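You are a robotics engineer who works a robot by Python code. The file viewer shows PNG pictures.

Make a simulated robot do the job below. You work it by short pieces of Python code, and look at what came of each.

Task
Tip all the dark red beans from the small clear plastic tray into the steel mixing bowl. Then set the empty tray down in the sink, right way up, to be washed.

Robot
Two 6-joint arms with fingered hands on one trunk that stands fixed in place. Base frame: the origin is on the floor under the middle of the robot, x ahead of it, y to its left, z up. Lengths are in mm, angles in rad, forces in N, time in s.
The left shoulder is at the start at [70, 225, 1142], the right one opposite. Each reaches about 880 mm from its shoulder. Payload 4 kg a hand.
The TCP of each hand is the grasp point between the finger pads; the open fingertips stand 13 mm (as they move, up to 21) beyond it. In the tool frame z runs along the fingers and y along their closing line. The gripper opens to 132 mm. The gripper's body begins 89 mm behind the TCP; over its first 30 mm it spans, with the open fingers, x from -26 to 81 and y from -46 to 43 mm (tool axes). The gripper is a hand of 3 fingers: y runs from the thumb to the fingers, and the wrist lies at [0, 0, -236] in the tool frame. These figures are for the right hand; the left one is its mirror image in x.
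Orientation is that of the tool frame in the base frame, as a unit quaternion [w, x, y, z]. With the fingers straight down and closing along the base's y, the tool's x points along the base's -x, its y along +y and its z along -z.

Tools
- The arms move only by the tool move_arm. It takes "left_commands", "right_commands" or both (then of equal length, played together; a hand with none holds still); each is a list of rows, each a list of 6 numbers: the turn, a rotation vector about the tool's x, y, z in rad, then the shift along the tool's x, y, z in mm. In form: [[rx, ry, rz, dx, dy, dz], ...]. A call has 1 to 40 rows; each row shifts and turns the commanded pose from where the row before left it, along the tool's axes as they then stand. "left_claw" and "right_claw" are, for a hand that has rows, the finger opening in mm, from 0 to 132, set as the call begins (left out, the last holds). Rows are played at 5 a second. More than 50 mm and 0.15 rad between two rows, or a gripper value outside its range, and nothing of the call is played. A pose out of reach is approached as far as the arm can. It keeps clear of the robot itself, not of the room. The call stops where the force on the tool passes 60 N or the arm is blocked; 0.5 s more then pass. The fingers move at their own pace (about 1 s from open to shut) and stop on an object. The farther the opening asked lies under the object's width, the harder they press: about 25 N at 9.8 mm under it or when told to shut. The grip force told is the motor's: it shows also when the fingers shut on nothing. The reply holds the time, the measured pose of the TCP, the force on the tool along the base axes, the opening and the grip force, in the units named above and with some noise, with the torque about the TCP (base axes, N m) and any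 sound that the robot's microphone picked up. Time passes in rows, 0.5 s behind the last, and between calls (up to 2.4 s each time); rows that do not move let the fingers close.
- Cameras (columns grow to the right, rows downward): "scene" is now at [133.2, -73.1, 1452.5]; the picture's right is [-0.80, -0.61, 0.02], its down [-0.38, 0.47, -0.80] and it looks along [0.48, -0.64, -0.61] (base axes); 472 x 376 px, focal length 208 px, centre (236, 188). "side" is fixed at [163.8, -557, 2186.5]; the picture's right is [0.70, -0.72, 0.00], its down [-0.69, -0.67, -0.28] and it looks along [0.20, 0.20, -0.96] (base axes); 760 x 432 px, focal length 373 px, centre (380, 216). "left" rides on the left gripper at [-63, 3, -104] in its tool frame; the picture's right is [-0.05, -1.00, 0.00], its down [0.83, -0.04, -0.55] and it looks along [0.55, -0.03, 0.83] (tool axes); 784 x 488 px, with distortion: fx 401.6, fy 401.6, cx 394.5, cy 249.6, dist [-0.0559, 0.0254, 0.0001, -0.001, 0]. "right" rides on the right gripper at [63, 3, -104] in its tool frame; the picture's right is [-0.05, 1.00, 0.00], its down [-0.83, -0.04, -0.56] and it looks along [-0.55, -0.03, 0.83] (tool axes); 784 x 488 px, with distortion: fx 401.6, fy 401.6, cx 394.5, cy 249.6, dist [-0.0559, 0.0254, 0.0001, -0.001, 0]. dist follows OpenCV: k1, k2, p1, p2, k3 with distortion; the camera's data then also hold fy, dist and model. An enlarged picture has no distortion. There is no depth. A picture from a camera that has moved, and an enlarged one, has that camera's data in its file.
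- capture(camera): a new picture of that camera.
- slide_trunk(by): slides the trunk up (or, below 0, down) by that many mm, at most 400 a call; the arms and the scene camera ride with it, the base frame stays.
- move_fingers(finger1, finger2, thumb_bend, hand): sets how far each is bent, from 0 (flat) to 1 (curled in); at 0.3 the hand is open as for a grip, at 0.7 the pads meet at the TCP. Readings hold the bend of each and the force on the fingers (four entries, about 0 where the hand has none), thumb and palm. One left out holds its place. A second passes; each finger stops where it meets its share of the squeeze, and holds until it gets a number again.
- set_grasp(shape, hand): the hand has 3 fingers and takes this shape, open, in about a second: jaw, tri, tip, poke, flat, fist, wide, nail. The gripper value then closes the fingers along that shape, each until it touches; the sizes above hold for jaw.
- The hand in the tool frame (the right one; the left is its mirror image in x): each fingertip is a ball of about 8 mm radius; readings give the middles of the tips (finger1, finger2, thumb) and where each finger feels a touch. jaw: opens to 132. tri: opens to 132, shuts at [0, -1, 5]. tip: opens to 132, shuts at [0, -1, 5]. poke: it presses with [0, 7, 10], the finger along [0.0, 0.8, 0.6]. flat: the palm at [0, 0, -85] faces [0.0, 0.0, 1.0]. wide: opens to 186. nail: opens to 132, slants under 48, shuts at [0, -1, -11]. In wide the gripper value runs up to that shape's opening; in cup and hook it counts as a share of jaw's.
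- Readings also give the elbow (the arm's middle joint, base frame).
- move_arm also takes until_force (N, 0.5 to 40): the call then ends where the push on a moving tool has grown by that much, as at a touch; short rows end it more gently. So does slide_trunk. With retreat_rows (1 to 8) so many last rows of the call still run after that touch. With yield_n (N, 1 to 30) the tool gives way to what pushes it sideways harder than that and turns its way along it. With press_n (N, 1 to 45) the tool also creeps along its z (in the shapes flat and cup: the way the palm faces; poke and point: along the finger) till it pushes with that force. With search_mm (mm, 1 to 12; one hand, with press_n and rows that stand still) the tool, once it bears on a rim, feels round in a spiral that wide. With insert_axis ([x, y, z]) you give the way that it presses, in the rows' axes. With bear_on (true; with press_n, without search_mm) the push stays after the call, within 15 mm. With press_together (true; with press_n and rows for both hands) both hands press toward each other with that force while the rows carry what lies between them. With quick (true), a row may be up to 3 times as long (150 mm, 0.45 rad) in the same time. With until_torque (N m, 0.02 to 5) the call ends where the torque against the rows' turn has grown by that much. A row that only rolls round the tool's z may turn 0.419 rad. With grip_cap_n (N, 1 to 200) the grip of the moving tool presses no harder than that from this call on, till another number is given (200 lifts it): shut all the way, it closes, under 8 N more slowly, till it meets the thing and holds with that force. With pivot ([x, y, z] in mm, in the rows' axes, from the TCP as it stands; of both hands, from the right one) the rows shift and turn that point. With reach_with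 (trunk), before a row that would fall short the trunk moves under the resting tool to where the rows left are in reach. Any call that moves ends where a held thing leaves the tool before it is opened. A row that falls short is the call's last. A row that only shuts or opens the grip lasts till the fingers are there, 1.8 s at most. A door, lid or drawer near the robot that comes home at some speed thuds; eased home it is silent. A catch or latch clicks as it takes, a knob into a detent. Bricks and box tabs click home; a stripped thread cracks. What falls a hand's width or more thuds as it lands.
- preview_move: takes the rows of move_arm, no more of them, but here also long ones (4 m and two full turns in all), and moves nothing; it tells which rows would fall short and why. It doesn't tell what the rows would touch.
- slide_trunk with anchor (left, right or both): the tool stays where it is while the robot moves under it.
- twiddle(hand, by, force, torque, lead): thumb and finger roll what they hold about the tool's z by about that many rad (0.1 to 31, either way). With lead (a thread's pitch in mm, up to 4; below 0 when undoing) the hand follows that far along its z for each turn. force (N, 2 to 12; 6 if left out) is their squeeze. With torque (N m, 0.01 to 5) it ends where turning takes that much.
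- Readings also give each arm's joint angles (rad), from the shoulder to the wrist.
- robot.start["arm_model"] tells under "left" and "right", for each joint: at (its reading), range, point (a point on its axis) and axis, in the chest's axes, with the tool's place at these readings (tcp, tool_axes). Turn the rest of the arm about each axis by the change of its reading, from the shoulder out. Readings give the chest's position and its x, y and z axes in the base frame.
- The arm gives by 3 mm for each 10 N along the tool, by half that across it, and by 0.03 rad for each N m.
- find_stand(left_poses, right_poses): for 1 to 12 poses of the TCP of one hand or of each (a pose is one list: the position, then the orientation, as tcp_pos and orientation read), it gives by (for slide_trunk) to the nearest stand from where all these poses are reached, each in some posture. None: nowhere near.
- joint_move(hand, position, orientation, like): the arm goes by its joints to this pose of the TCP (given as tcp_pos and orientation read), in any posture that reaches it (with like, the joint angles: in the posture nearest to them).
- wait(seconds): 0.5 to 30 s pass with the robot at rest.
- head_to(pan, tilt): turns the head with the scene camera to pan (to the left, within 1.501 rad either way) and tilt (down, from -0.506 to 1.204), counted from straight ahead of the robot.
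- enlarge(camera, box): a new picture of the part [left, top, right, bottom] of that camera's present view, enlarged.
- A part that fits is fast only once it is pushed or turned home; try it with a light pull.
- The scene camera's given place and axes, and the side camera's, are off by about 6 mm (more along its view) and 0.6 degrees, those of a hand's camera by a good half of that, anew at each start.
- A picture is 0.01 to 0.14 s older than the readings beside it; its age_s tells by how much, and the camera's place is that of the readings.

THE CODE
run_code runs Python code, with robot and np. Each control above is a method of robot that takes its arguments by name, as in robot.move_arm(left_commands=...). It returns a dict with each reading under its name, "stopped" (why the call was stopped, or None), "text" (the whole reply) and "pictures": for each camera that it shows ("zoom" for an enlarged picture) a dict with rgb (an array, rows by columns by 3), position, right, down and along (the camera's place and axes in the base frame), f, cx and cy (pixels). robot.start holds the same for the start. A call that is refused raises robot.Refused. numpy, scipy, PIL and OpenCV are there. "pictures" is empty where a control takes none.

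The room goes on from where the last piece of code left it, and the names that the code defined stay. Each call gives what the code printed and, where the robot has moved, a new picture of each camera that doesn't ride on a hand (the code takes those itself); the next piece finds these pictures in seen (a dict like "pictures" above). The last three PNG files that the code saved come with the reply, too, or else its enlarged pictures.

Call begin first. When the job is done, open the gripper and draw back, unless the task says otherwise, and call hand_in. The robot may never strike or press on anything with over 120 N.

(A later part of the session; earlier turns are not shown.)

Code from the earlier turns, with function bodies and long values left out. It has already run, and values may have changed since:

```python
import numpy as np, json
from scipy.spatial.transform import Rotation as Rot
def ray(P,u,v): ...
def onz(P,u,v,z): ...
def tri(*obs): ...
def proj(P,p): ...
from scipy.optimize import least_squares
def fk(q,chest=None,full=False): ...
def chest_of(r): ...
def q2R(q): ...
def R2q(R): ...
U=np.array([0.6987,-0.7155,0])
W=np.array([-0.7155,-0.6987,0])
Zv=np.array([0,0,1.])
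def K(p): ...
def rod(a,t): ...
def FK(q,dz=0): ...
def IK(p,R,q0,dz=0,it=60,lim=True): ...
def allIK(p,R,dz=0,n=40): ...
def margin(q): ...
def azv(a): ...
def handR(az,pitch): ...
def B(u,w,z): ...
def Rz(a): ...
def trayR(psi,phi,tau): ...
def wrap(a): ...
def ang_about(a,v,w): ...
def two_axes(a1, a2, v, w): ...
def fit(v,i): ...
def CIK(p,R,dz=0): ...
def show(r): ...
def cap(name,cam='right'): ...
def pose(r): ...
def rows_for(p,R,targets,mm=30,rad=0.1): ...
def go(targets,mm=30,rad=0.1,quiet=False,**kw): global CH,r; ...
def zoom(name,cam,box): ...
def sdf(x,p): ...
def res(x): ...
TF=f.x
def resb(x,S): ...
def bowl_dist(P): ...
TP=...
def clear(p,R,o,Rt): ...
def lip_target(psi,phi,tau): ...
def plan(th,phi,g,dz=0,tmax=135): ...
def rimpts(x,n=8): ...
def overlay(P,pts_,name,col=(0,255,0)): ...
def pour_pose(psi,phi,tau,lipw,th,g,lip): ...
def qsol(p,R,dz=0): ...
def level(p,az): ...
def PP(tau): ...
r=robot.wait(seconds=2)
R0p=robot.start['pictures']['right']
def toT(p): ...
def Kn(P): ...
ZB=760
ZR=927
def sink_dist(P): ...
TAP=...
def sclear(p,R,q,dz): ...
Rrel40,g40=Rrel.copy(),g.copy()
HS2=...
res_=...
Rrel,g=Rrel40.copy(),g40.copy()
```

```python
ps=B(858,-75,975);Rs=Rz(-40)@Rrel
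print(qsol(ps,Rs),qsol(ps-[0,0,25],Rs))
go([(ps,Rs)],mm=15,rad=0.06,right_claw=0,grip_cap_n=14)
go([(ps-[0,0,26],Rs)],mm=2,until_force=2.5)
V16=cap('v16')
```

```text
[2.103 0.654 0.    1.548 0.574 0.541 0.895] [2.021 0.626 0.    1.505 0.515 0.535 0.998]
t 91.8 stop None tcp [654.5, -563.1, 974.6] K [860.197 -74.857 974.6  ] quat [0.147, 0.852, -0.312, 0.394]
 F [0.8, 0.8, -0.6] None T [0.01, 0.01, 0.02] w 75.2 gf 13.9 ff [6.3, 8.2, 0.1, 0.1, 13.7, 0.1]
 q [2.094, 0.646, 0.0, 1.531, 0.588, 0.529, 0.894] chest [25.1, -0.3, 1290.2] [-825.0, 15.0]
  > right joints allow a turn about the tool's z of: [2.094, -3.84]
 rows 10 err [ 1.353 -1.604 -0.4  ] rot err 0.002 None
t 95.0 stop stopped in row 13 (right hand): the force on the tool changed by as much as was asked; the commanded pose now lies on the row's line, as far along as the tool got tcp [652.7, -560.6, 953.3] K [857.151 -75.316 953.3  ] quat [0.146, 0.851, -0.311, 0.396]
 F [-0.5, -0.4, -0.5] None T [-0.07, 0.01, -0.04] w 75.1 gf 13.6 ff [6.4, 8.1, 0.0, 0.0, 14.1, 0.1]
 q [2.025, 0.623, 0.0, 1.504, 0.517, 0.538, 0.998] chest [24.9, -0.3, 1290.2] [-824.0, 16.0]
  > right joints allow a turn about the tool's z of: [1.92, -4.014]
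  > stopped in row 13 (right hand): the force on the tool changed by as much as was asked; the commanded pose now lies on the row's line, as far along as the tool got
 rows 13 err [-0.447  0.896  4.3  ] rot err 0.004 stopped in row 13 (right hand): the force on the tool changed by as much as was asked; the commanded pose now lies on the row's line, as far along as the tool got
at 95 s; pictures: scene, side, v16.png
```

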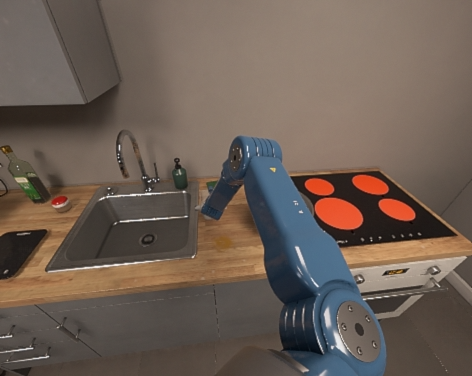

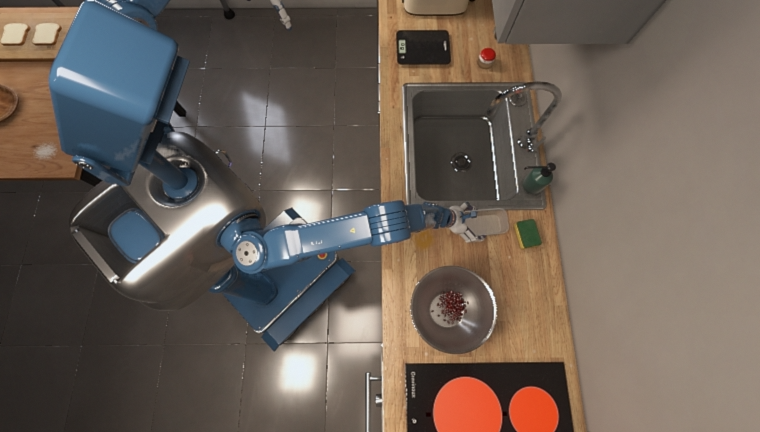

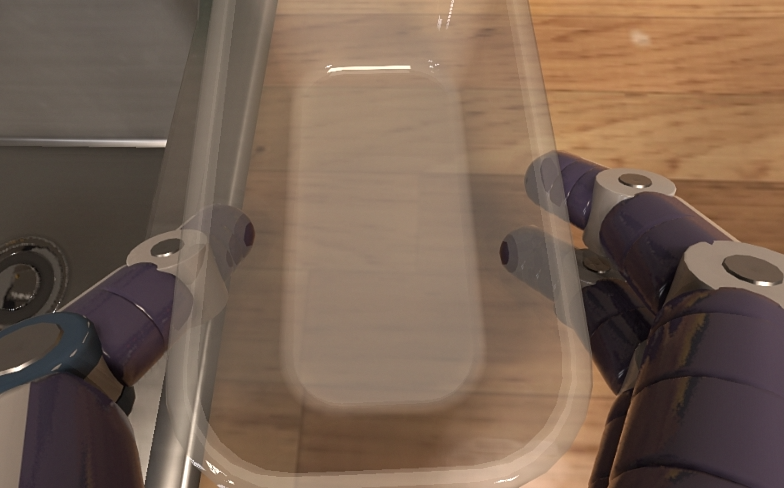

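```python
p,R=pose(r);Rt=R@Rrel.T;o=p-Rt@g;print(o,np.degrees(np.arctan2(Rt[1,0],Rt[0,0])))
r=robot.move_arm(right_commands=[[0]*6]*4,right_claw=118);print(r['right_gripper_width'])
pn=o-10*azv(-40);pn[2]=954.5;Rn=handR(-40,52);print(qsol(pn,Rn))
go([(pn,Rn)],mm=3,rad=0.03,until_force=5)
V17=cap('v17')
```

```text
[ 668.564 -565.992  975.184] -39.941157362022565
118.8
[2.053 0.618 0.    1.37  1.238 0.304 0.284]
t 99.6 stop None tcp [660.2, -558.0, 952.1] K [860.531 -82.499 952.1  ] quat [0.111, 0.891, -0.324, 0.299]
 F [0.0, 0.2, 0.8] None T [-0.01, -0.01, 0.02] w 118.8 gf 0.1 ff [0.1, 0.0, 0.1, 0.0, 0.0, 0.0]
 q [2.042, 0.609, 0.0, 1.349, 1.319, 0.295, 0.213] chest [24.9, -0.2, 1290.2] [-824.0, 16.0]
  > right joints allow a turn about the tool's z of: [2.967, -3.142]
 rows 7 err [-0.704  1.564 -2.4  ] rot err 0.015 None
at 100 s; pictures: scene, side, v17.png
```

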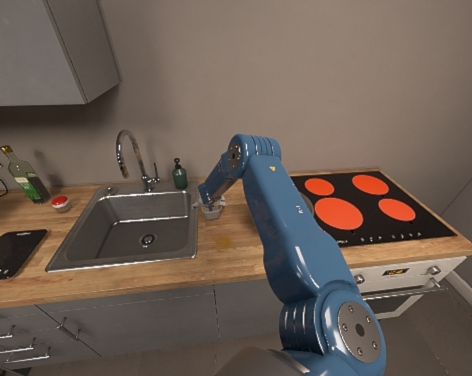

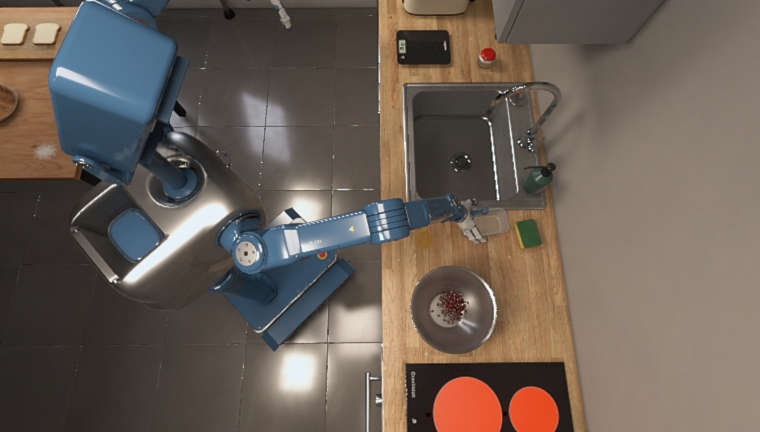

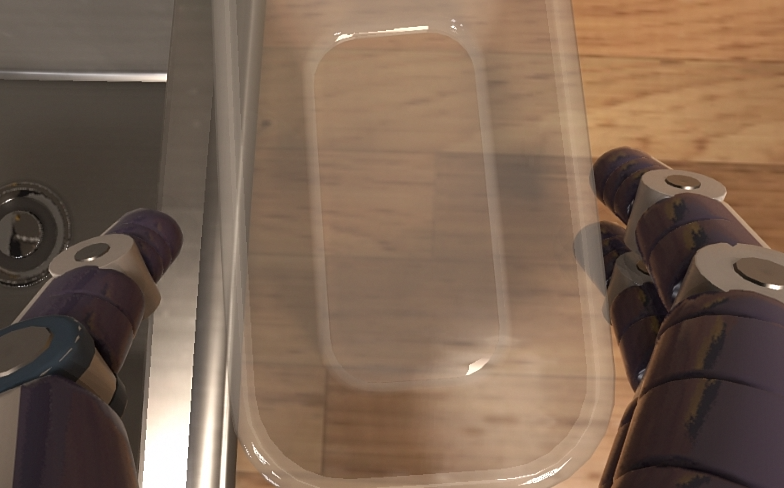

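```python
rim17=[(212,0),(217,130),(224,280),(231,400),(242,450),(572,0),(585,110),(603,280),(612,380),(605,425),(570,468),(520,485)]
ff=least_squares(lambda y:[sdf(np.r_[y[:2],975.5,y[2],TF[4:]],onz(V17,u,v,975.5)) for u,v in rim17],[668,-566,-40]);print(ff.x,np.std(ff.fun))
o=np.r_[ff.x[:2],975.5];azt=ff.x[2]
pn=o-10*azv(azt);pn[2]=954;Rn=handR(azt,52)
go([(pn,Rn)],mm=3,rad=0.02,until_force=5)
r=robot.move_arm(right_commands=[[0]*6]*8,right_claw=0,grip_cap_n=7)
r=robot.move_arm(right_commands=[[0]*6]*3,right_claw=0,grip_cap_n=11);show(r);print(r['right_fingertips'],r['right_touch'])
PG,RG=pose(r);Rt0=Rz(azt);g=Rt0.T@(PG-o);Rrel=Rt0.T@RG;print(g,Rrel)
V18=cap('v18')
go([(PG+[0,0,45],RG)],mm=8)
V19=cap('v19')
```

```text
[ 671.17  -572.249  -38.043] 0.5046387499067967
t 100.6 stop None tcp [664.1, -566.2, 955.0] K [869.123 -79.56  955.   ] quat [0.107, 0.894, -0.308, 0.307]
 F [0.1, 0.3, 0.7] None T [-0.01, 0.01, 0.0] w 118.8 gf 0.0 ff [0.1, 0.0, 0.0, 0.0, 0.0, 0.0]
 q [2.039, 0.628, 0.0, 1.328, 1.297, 0.264, 0.185] chest [25.0, -0.1, 1290.2] [-824.0, 16.0]
  > right joints allow a turn about the tool's z of: [2.967, -3.142]
 rows 3 err [ 0.806 -0.113  1.   ] rot err 0.002 None
t 105.1 stop None tcp [664.1, -566.0, 954.8] K [868.98  -79.699 954.8  ] quat [0.107, 0.894, -0.308, 0.307]
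 F [-0.7, -0.2, -0.5] [0.44, -0.04, -0.23] T [0.01, 0.01, -0.03] w 72.7 gf 10.7 ff [7.6, 6.8, 0.0, 0.1, 14.0, 0.0]
 q [2.037, 0.628, 0.0, 1.328, 1.297, 0.264, 0.187] chest [25.0, -0.2, 1290.2] [-824.0, 16.0]
  > right joints allow a turn about the tool's z of: [2.967, -3.142]
[[11.9, 39.6, 5.2], [-12.1, 37.9, 4.5], [0.1, -58.0, 3.9]] [[12.4, 38.8, -1.9], [-10.5, 32.8, 5.1], [-0.4, -50.5, -16.7]]
[ -9.419   0.565 -20.7  ] [[ 0.789 -0.     0.615]
 [ 0.001 -1.    -0.002]
 [ 0.615  0.002 -0.789]]
t 106.8 stop None tcp [663.0, -566.5, 999.8] K [868.569 -78.563 999.8  ] quat [0.106, 0.894, -0.306, 0.309]
 F [0.2, -0.1, -0.9] None T [-0.02, 0.05, 0.05] w 72.7 gf 11.1 ff [7.3, 6.7, 0.0, 0.0, 14.2, 0.0]
 q [2.176, 0.665, 0.0, 1.396, 1.424, 0.326, -0.005] chest [24.8, -0.2, 1290.2] [-824.0, 16.0]
  > right joints allow a turn about the tool's z of: [3.142, -2.967]
 rows 6 err [-1.1 -0.5  0. ] rot err 0.006 None
at 107 s; pictures: scene, side, v18.png, v19.png
```

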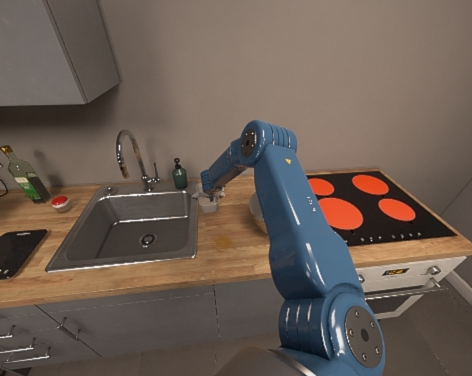

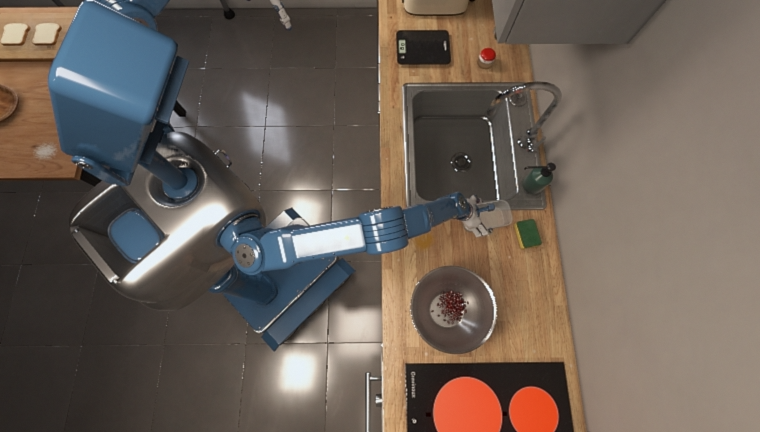

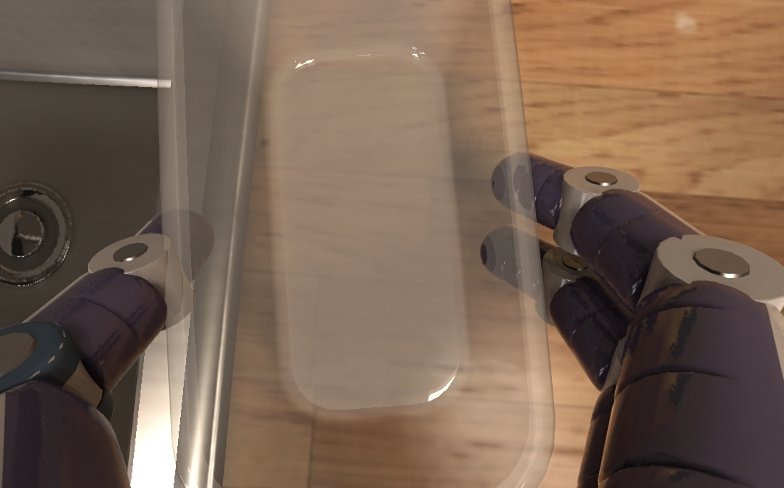

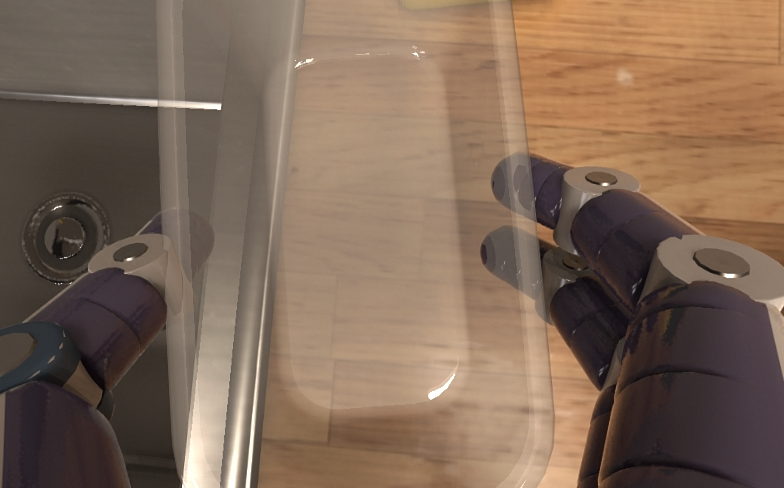

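```python
g=np.array([-9.4,-8.5,-20.7]);Rrel=Rz(-2)@Rrel
pc,Rc=pose(r)
way=[level(B(840,-180,1000),-33),level(B(835,-265,995),-29),level(B(845,-295,920),-28),level(B(850,-305,840),-28),level(B(850,-305,785),-28)]
for dz in (-190,):
    pa_,Ra_=pc,Rc;print(qsol(pc,Rc,dz),qsol(pc,Rc,dz/2))
    for pt,Rt_ in way:
        for t in (0.33,0.66,1):
            pp=pa_+(pt-pa_)*t;RR=Ra_@Rot.from_rotvec(t*Rot.from_matrix(Ra_.T@Rt_).as_rotvec()).as_matrix();q=qsol(pp,RR,dz)
            print(K(pp),q,None if q is None else (round(margin(q),2),np.round(sclear(pp,RR,q,dz))))
        pa_,Ra_=pt,Rt_
```

```text
[ 2.598  0.674  0.     1.408  1.943  0.631 -0.638] [ 2.426  0.704  0.     1.454  1.691  0.477 -0.36 ]
[ 859.175 -112.044  999.866] [ 2.555  0.583  0.     1.4    2.019  0.604 -0.625] (np.float64(0.41), array([217.,  48.,  38.,  94.]))
[ 849.781 -145.526  999.932] [ 2.513  0.494  0.     1.38   2.104  0.585 -0.626] (np.float64(0.45), array([217.,  48.,  39.,  87.]))
[ 840.102 -180.022 1000.   ] [ 2.47   0.405  0.     1.348  2.198  0.574 -0.639] (np.float64(0.5), array([217.,  48.,  39.,  88.]))
[ 838.452 -208.075  998.35 ] [ 2.419  0.344  0.     1.287  2.298  0.569 -0.694] (np.float64(0.55), array([216.,  47.,  37.,  85.]))
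[ 836.802 -236.129  996.7  ] [ 2.367  0.287  0.     1.216  2.395  0.575 -0.751] (np.float64(0.47), array([215.,  45.,  44.,  90.]))
[ 835.102 -265.032  995.   ] [ 2.31   0.233  0.     1.132  2.489  0.592 -0.809] (np.float64(0.37), array([215.,  49.,  63.,  98.]))
[ 838.402 -274.934  970.25 ] [ 2.246  0.22   0.     1.097  2.494  0.563 -0.798] (np.float64(0.37), array([192.,  35.,  64.,  93.]))
[ 841.703 -284.835  945.5  ] [ 2.178  0.207  0.     1.052  2.505  0.539 -0.791] (np.float64(0.36), array([168.,  34.,  70.,  89.]))
[ 845.103 -295.036  920.   ] [ 2.103  0.194  0.     0.995  2.521  0.52  -0.791] (np.float64(0.34), array([144.,  33.,  69.,  91.]))
[ 846.753 -298.336  893.6  ] [ 2.043  0.189  0.     0.966  2.51   0.492 -0.766] (np.float64(0.35), array([120.,  33.,  69., 104.]))
[ 848.403 -301.637  867.2  ] [ 1.978  0.183  0.     0.926  2.504  0.469 -0.747] (np.float64(0.36), array([ 96.,  33.,  69., 121.]))
[ 850.104 -305.037  840.   ] [ 1.906  0.177  0.     0.873  2.506  0.451 -0.735] (np.float64(0.36), array([ 72.,  33.,  64., 140.]))
[ 850.104 -305.037  821.85 ] [ 1.864  0.175  0.     0.85   2.497  0.434 -0.718] (np.float64(0.37), array([ 57.,  30.,  62., 156.]))
[ 850.104 -305.037  803.7  ] [ 1.82   0.173  0.     0.82   2.492  0.42  -0.705] (np.float64(0.37), array([ 42.,  28.,  59., 172.]))
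[ 850.104 -305.037  785.   ] [ 1.771  0.171  0.     0.783  2.492  0.408 -0.697] (np.float64(0.37), array([ 25.,  25.,  56., 188.]))
at 107 s; pictures: none, as the robot has not moved
```

```python
go([(pc+[0,0,20],Rc)],mm=10,quiet=True)
r=robot.slide_trunk(by=-190,anchor='right');show(r);CH=chest_of(r)
assert r['stopped'] is None and r['right_tcp_pos'][2]>1000
go(way[:2],mm=15,rad=0.05)
V20=cap('v20');Dz=zoom('dz','side',[380,70,570,240])
```

```text
rows 2 err [-1.1 -0.8  0.4] rot err 0.000 None
t 111.2 stop None tcp [662.0, -567.8, 1020.4] K [ 868.8    -76.939 1020.4  ] quat [0.106, 0.893, -0.306, 0.314]
 F [0.4, -1.1, -1.5] None T [0.03, -0.03, -0.02] w 72.8 gf 11.5 ff [7.6, 7.1, 0.1, 0.0, 14.3, 0.1]
 q [2.625, 0.663, 0.0, 1.395, 1.972, 0.651, -0.668] chest [19.8, -0.4, 1102.6] [-634.0, 206.0]
t 115.0 stop None tcp [775.2, -411.8, 995.9] K [ 836.275 -266.931  995.9  ] quat [0.089, 0.912, -0.252, 0.31]
 F [-0.1, 0.7, -1.3] None T [-0.02, 0.02, 0.02] w 72.8 gf 10.8 ff [7.5, 7.2, 0.0, 0.0, 14.3, 0.0]
 q [2.292, 0.229, 0.0, 1.096, 2.517, 0.611, -0.836] chest [21.1, 0.1, 1102.4] [-634.0, 206.0]
  > right joints allow a turn about the tool's z of: [3.84, -2.094]
 rows 14 err [2.178 0.487 0.9  ] rot err 0.007 None
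at 115 s; pictures: scene, side, v20.png, dz.png
```

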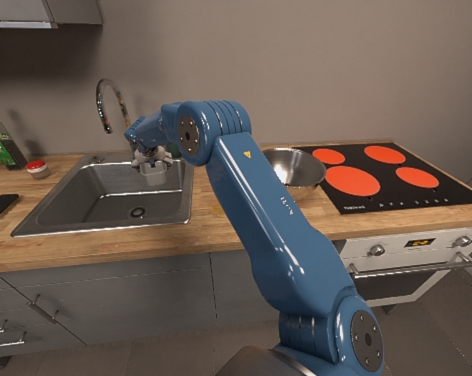

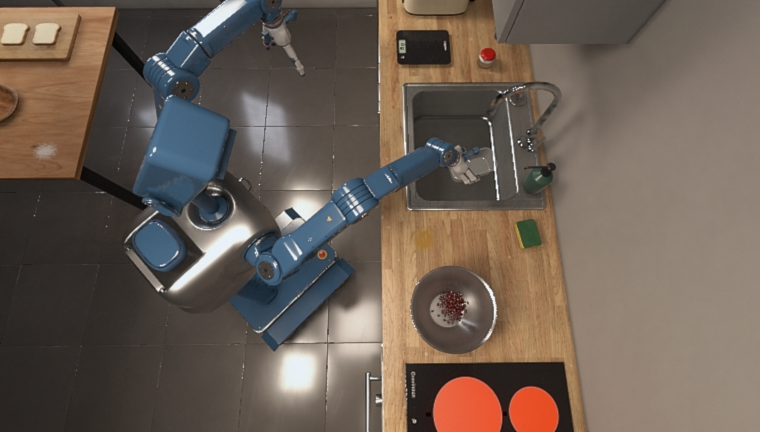

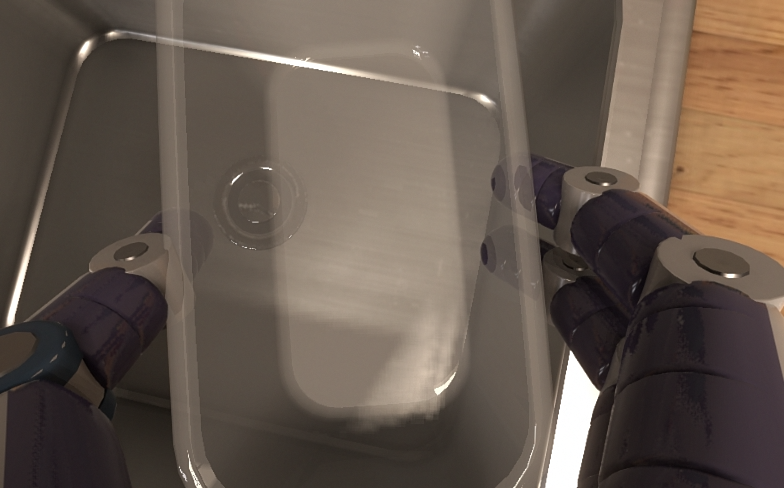

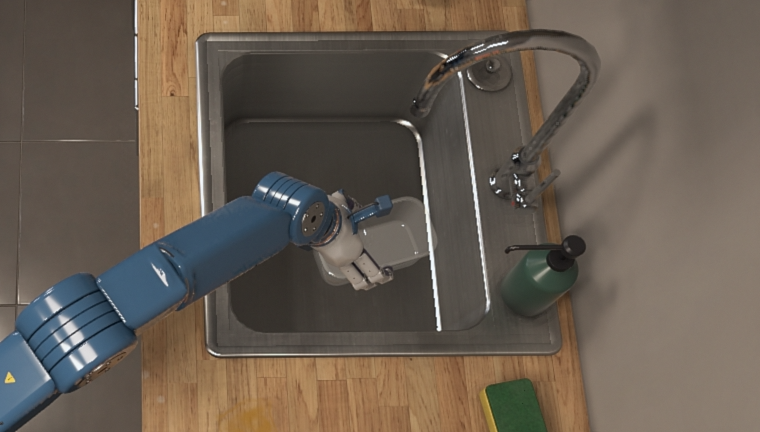

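```python
d2=tri((V20,260,203),(V19,66,238),(R0p,341,257));print(K(d2[0]),d2[1],K(onz(V20,305,207,760)),K(onz(V20,490,200,765)),K(onz(V20,380,78,765)))
w1=level(B(845,-292,920),-28);w2=level(B(850,-300,825),-28)
go([w1,w2],mm=10,rad=0.05,until_force=5)
V21=cap('v21');Sz=zoom('sz','scene',[70,120,230,260])
```

```text
[ 863.235 -402.361  754.935] [3.4, 0.9, 3.0] [ 866.872 -362.336  760.   ] [ 906.653 -201.437  765.   ] [ 996.764 -321.008  765.   ]
t 122.4 stop None tcp [809.2, -398.4, 824.3] K [ 850.443 -300.621  824.3  ] quat [0.085, 0.914, -0.246, 0.312]
 F [0.1, -0.2, -1.5] None T [0.02, 0.02, -0.01] w 72.8 gf 11.1 ff [7.4, 7.1, 0.0, 0.0, 14.3, 0.0]
 q [1.871, 0.182, 0.0, 0.855, 2.505, 0.433, -0.728] chest [21.1, 0.0, 1102.4] [-634.0, 206.0]
  > right joints allow a turn about the tool's z of: [3.84, -2.094]
 rows 19 err [ 0.655  0.165 -0.7  ] rot err 0.005 None
at 122 s; pictures: scene, side, v21.png, sz.png
```

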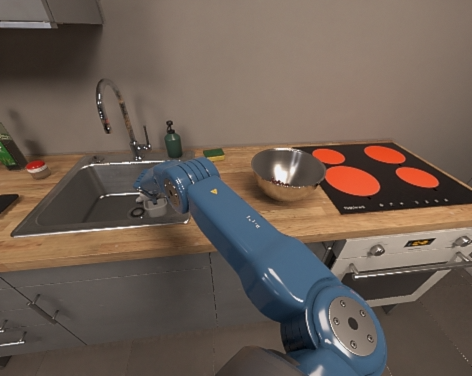

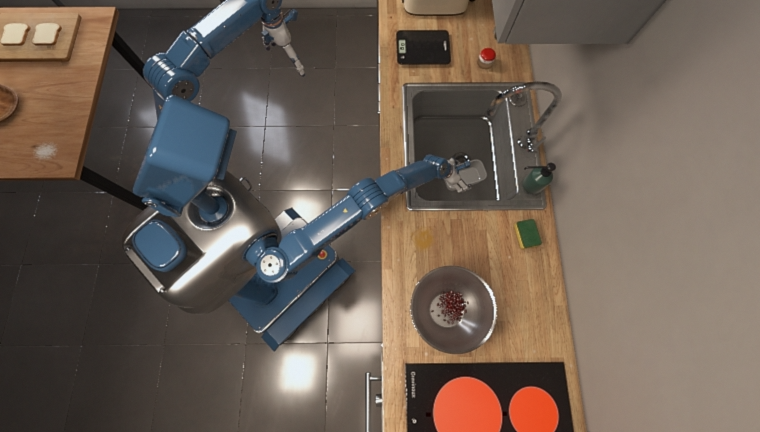

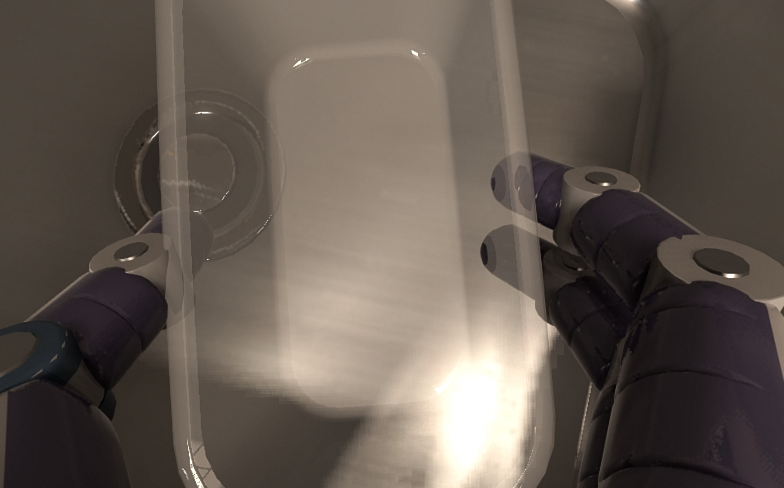

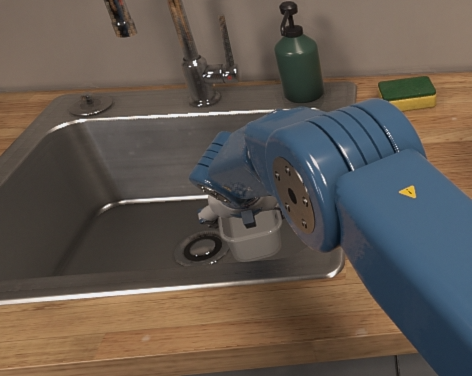

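```python
d3=tri((V21,199,174),(V20,260,203),(V19,66,238));print(K(d3[0]),d3[1])
go([level(B(850,-300,776),-28)],mm=2,until_force=2.5)
r=robot.wait(seconds=0.6);show(r)
V22=cap('v22');Sz=zoom('sz','scene',[105,160,205,240])
```

```text
[ 864.142 -409.136  747.289] [0.9, 0.9, 0.2]
t 127.7 stop stopped in row 24 (right hand): the force on the tool changed by as much as was asked; the commanded pose now lies on the row's line, as far along as the tool got tcp [809.8, -398.6, 783.4] K [ 851.006 -300.91   783.4  ] quat [0.085, 0.914, -0.247, 0.312]
 F [0.1, 0.6, -0.5] None T [0.0, 0.01, -0.02] w 72.9 gf 11.1 ff [7.4, 7.9, 0.0, 0.1, 15.3, 0.0]
 q [1.759, 0.178, 0.0, 0.768, 2.513, 0.41, -0.721] chest [20.8, 0.3, 1102.3] [-636.0, 204.0]
  > right joints allow a turn about the tool's z of: [3.84, -2.094]
  > stopped in row 24 (right hand): the force on the tool changed by as much as was asked; the commanded pose now lies on the row's line, as far along as the tool got
 rows 25 err [ 1.255 -0.035  7.4  ] rot err 0.006 stopped in row 24 (right hand): the force on the tool changed by as much as was asked; the commanded pose now lies on the row's line, as far along as the tool got
t 128.3 stop None tcp [809.6, -398.7, 783.4] K [ 850.937 -300.697  783.4  ] quat [0.085, 0.914, -0.246, 0.312]
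 F [0.3, -0.1, -1.0] [-0.12, 0.15, -0.23] T [-0.02, 0.0, 0.02] w 72.9 gf 11.0 ff [7.4, 7.9, 0.0, 0.0, 15.3, 0.0]
 q [1.763, 0.178, 0.0, 0.773, 2.51, 0.407, -0.717] chest [20.9, 0.2, 1102.4] [-636.0, 204.0]
at 128 s; pictures: scene, side, v22.png, sz.png
```

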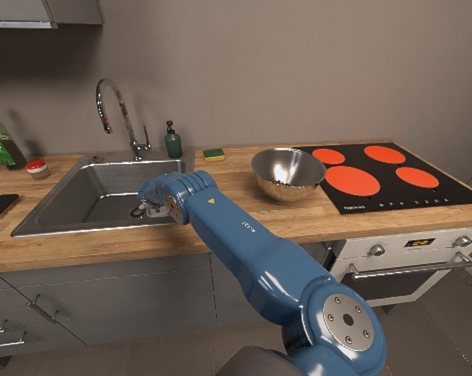

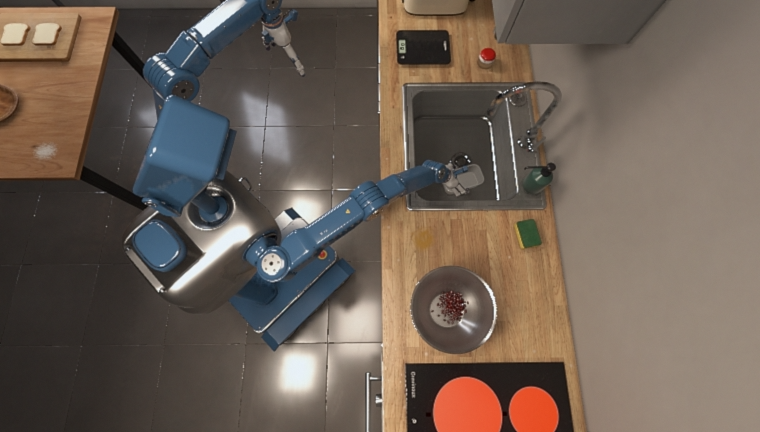

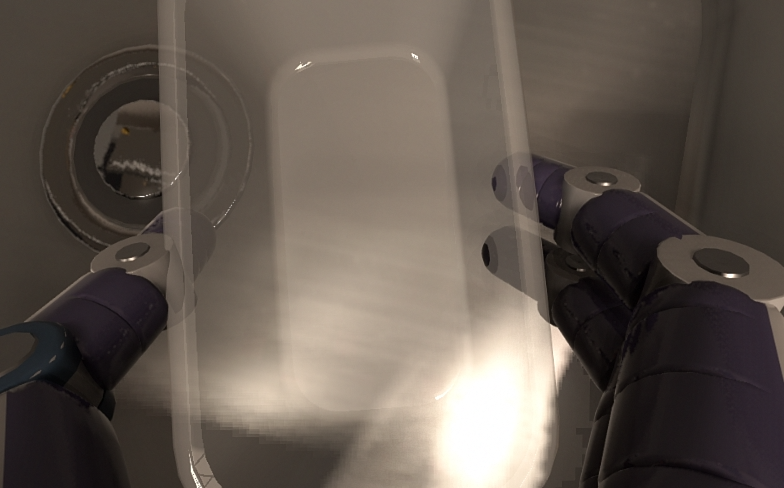

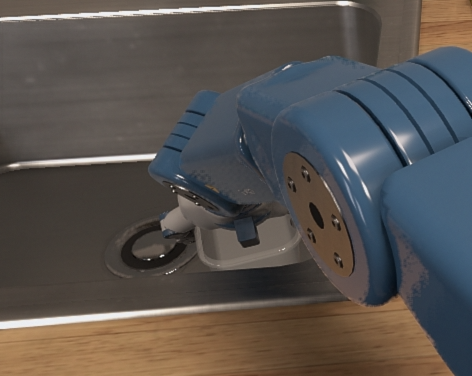

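```python
r=robot.move_arm(right_commands=[[0]*6]*5,right_claw=120);show(r)
V23=cap('v23')
p,R=pose(r)
left=np.cross(Zv,azv(-28))
go([(p+4*left+[0,0,15],R),(p+4*left+[0,0,70],R)],mm=5,until_force=4)
V24=cap('v24')
```

```text
t 130.5 stop None tcp [809.6, -398.7, 783.6] K [ 850.937 -300.697  783.6  ] quat [0.085, 0.914, -0.246, 0.312]
 F [0.2, -0.2, 0.0] [-0.1, 0.0, -0.18] T [-0.04, 0.04, 0.03] w 120.2 gf 0.1 ff [0.0, 0.0, 0.1, 0.1, 0.0, 0.0]
 q [1.763, 0.178, 0.0, 0.773, 2.512, 0.407, -0.717] chest [20.9, 0.2, 1102.4] [-636.0, 204.0]
  > right joints allow a turn about the tool's z of: [3.84, -2.094]
t 133.9 stop None tcp [810.2, -394.8, 853.5] K [ 848.566 -303.851  853.5  ] quat [0.084, 0.914, -0.243, 0.314]
 F [-0.3, 0.2, 0.2] None T [0.0, 0.03, 0.01] w 120.2 gf 0.1 ff [0.0, 0.0, 0.0, 0.0, 0.1, 0.1]
 q [1.929, 0.176, 0.0, 0.878, 2.524, 0.463, -0.757] chest [20.8, 0.2, 1102.4] [-636.0, 204.0]
  > right joints allow a turn about the tool's z of: [3.84, -2.094]
 rows 15 err [-1.278  0.368 -0.1  ] rot err 0.007 None
at 134 s; pictures: scene, side, v23.png, v24.png
```

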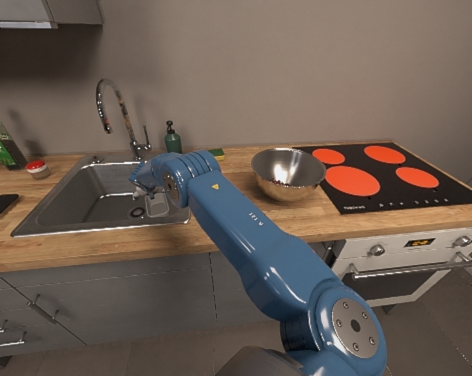

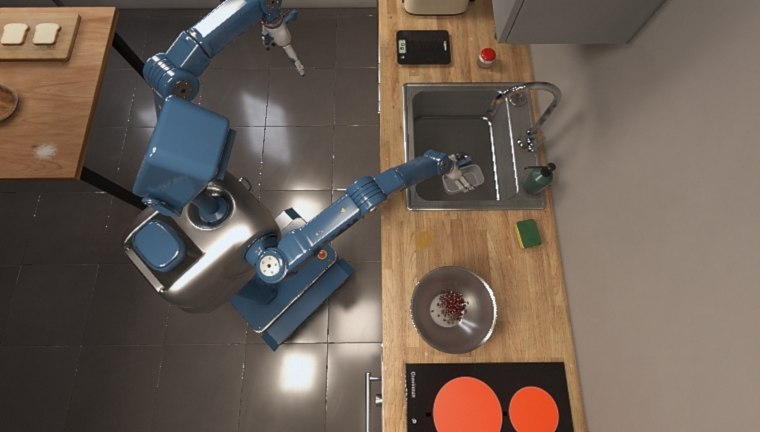

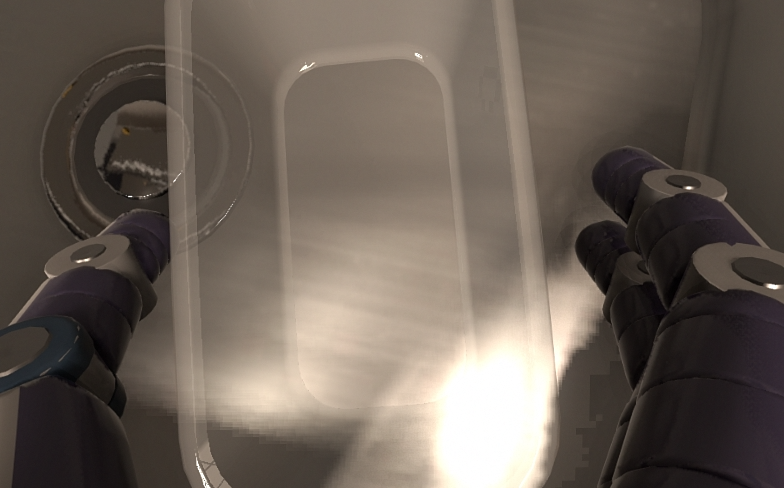

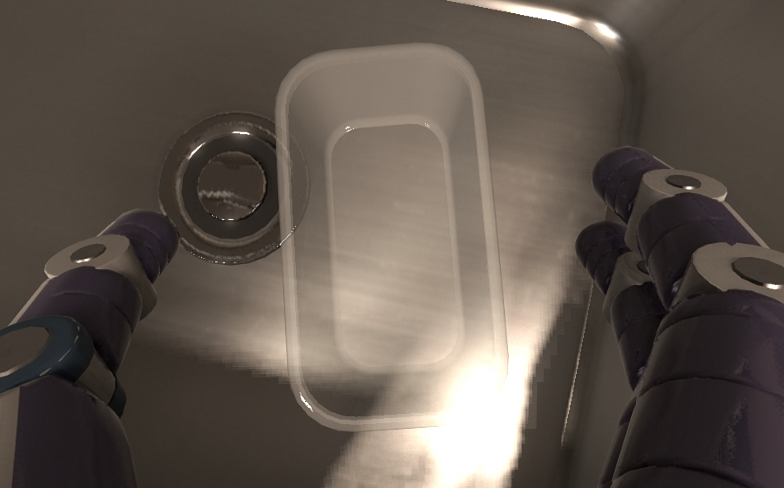

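```python
ret=[level(B(835,-295,940),-28),level(B(790,-280,1010),-28),level(B(720,-250,1080),-28)]
print([qsol(*w_) for w_ in ret])
assert all(qsol(*w_) is not None and margin(qsol(*w_))>0.1 for w_ in ret)
go(ret,mm=20,right_claw=132)
r=robot.slide_trunk(by=150);show(r)
Dz=zoom('dz','side',[380,70,580,370]);Dz2=zoom('dz2','side',[405,260,505,358]);V25=cap('v25')
```

```text
[array([ 2.147,  0.183,  0.   ,  1.023,  2.523,  0.54 , -0.788]), array([ 2.402,  0.162,  0.   ,  1.273,  2.463,  0.57 , -0.716]), array([ 2.706,  0.12 ,  0.   ,  1.561,  2.454,  0.611, -0.664])]
t 137.7 stop None tcp [680.1, -337.3, 1078.5] K [ 716.524 -250.94  1078.5  ] quat [0.086, 0.911, -0.244, 0.32]
 F [-0.1, 0.4, -0.2] None T [0.0, -0.01, 0.0] w 131.9 gf 0.0 ff [0.0, 0.0, 0.0, 0.1, 0.1, 0.0]
 q [2.717, 0.11, 0.0, 1.588, 2.429, 0.592, -0.627] chest [21.0, 0.1, 1102.4] [-636.0, 204.0]
  > right joints allow a turn about the tool's z of: [3.665, -2.269]
 rows 16 err [-1.839  3.185 -1.5  ] rot err 0.014 None
t 140.1 stop None tcp [682.1, -338.0, 1227.6] K [ 718.422 -251.882 1227.6  ] quat [0.085, 0.912, -0.244, 0.32]
 F [-0.4, 0.1, -0.2] None T [0.02, 0.06, -0.01] w 131.9 gf 0.0 ff [0.1, 0.0, 0.0, 0.0, 0.0, 0.0]
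 q [2.724, 0.113, 0.0, 1.602, 2.423, 0.588, -0.621] chest [25.1, 0.1, 1251.8] [-786.0, 54.0]
at 140 s; pictures: scene, side, dz.png, dz2.png, v25.png
```

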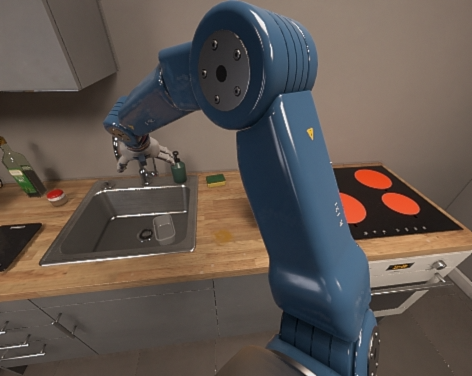

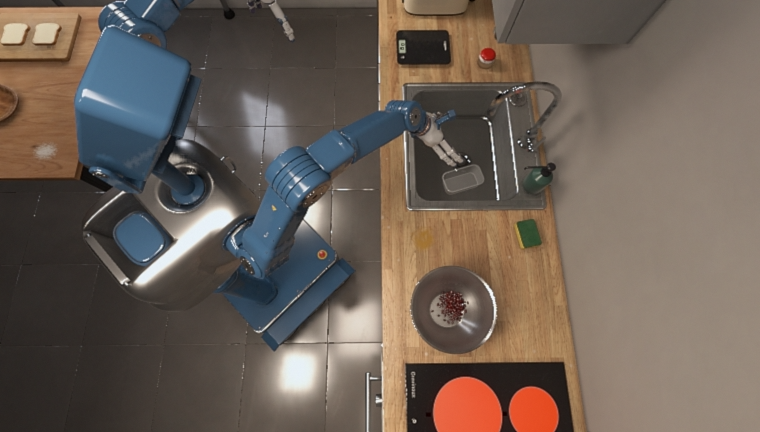

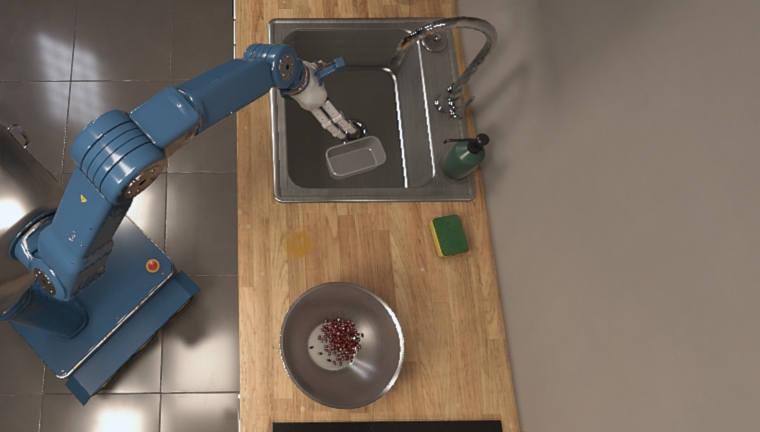

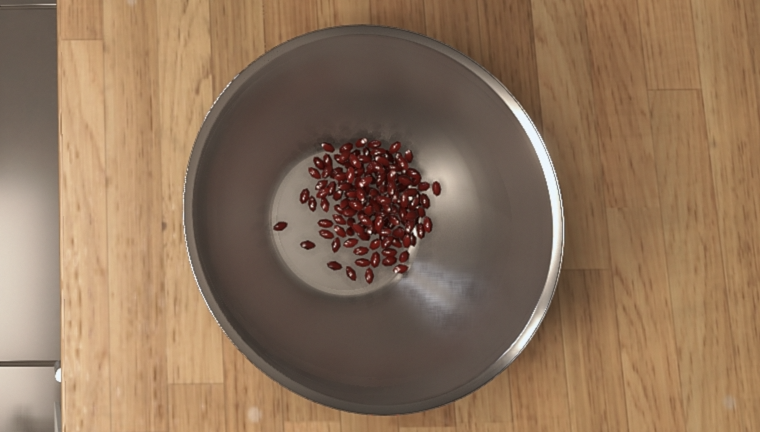

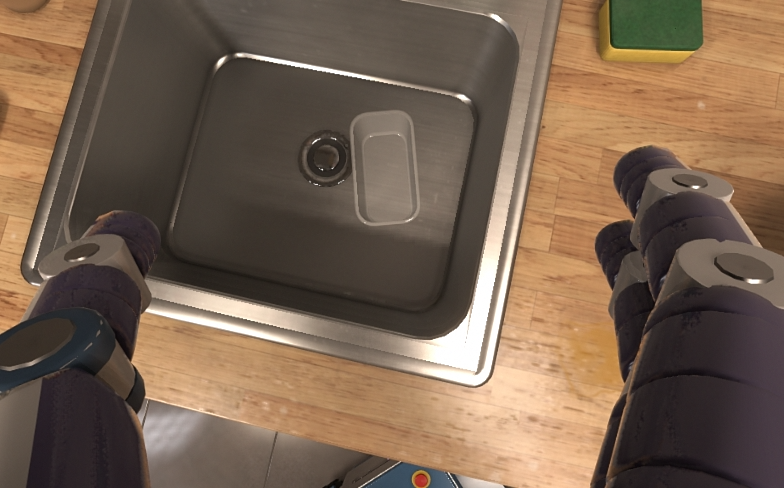

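Request:
hand_in()

```text
Handed in.
```

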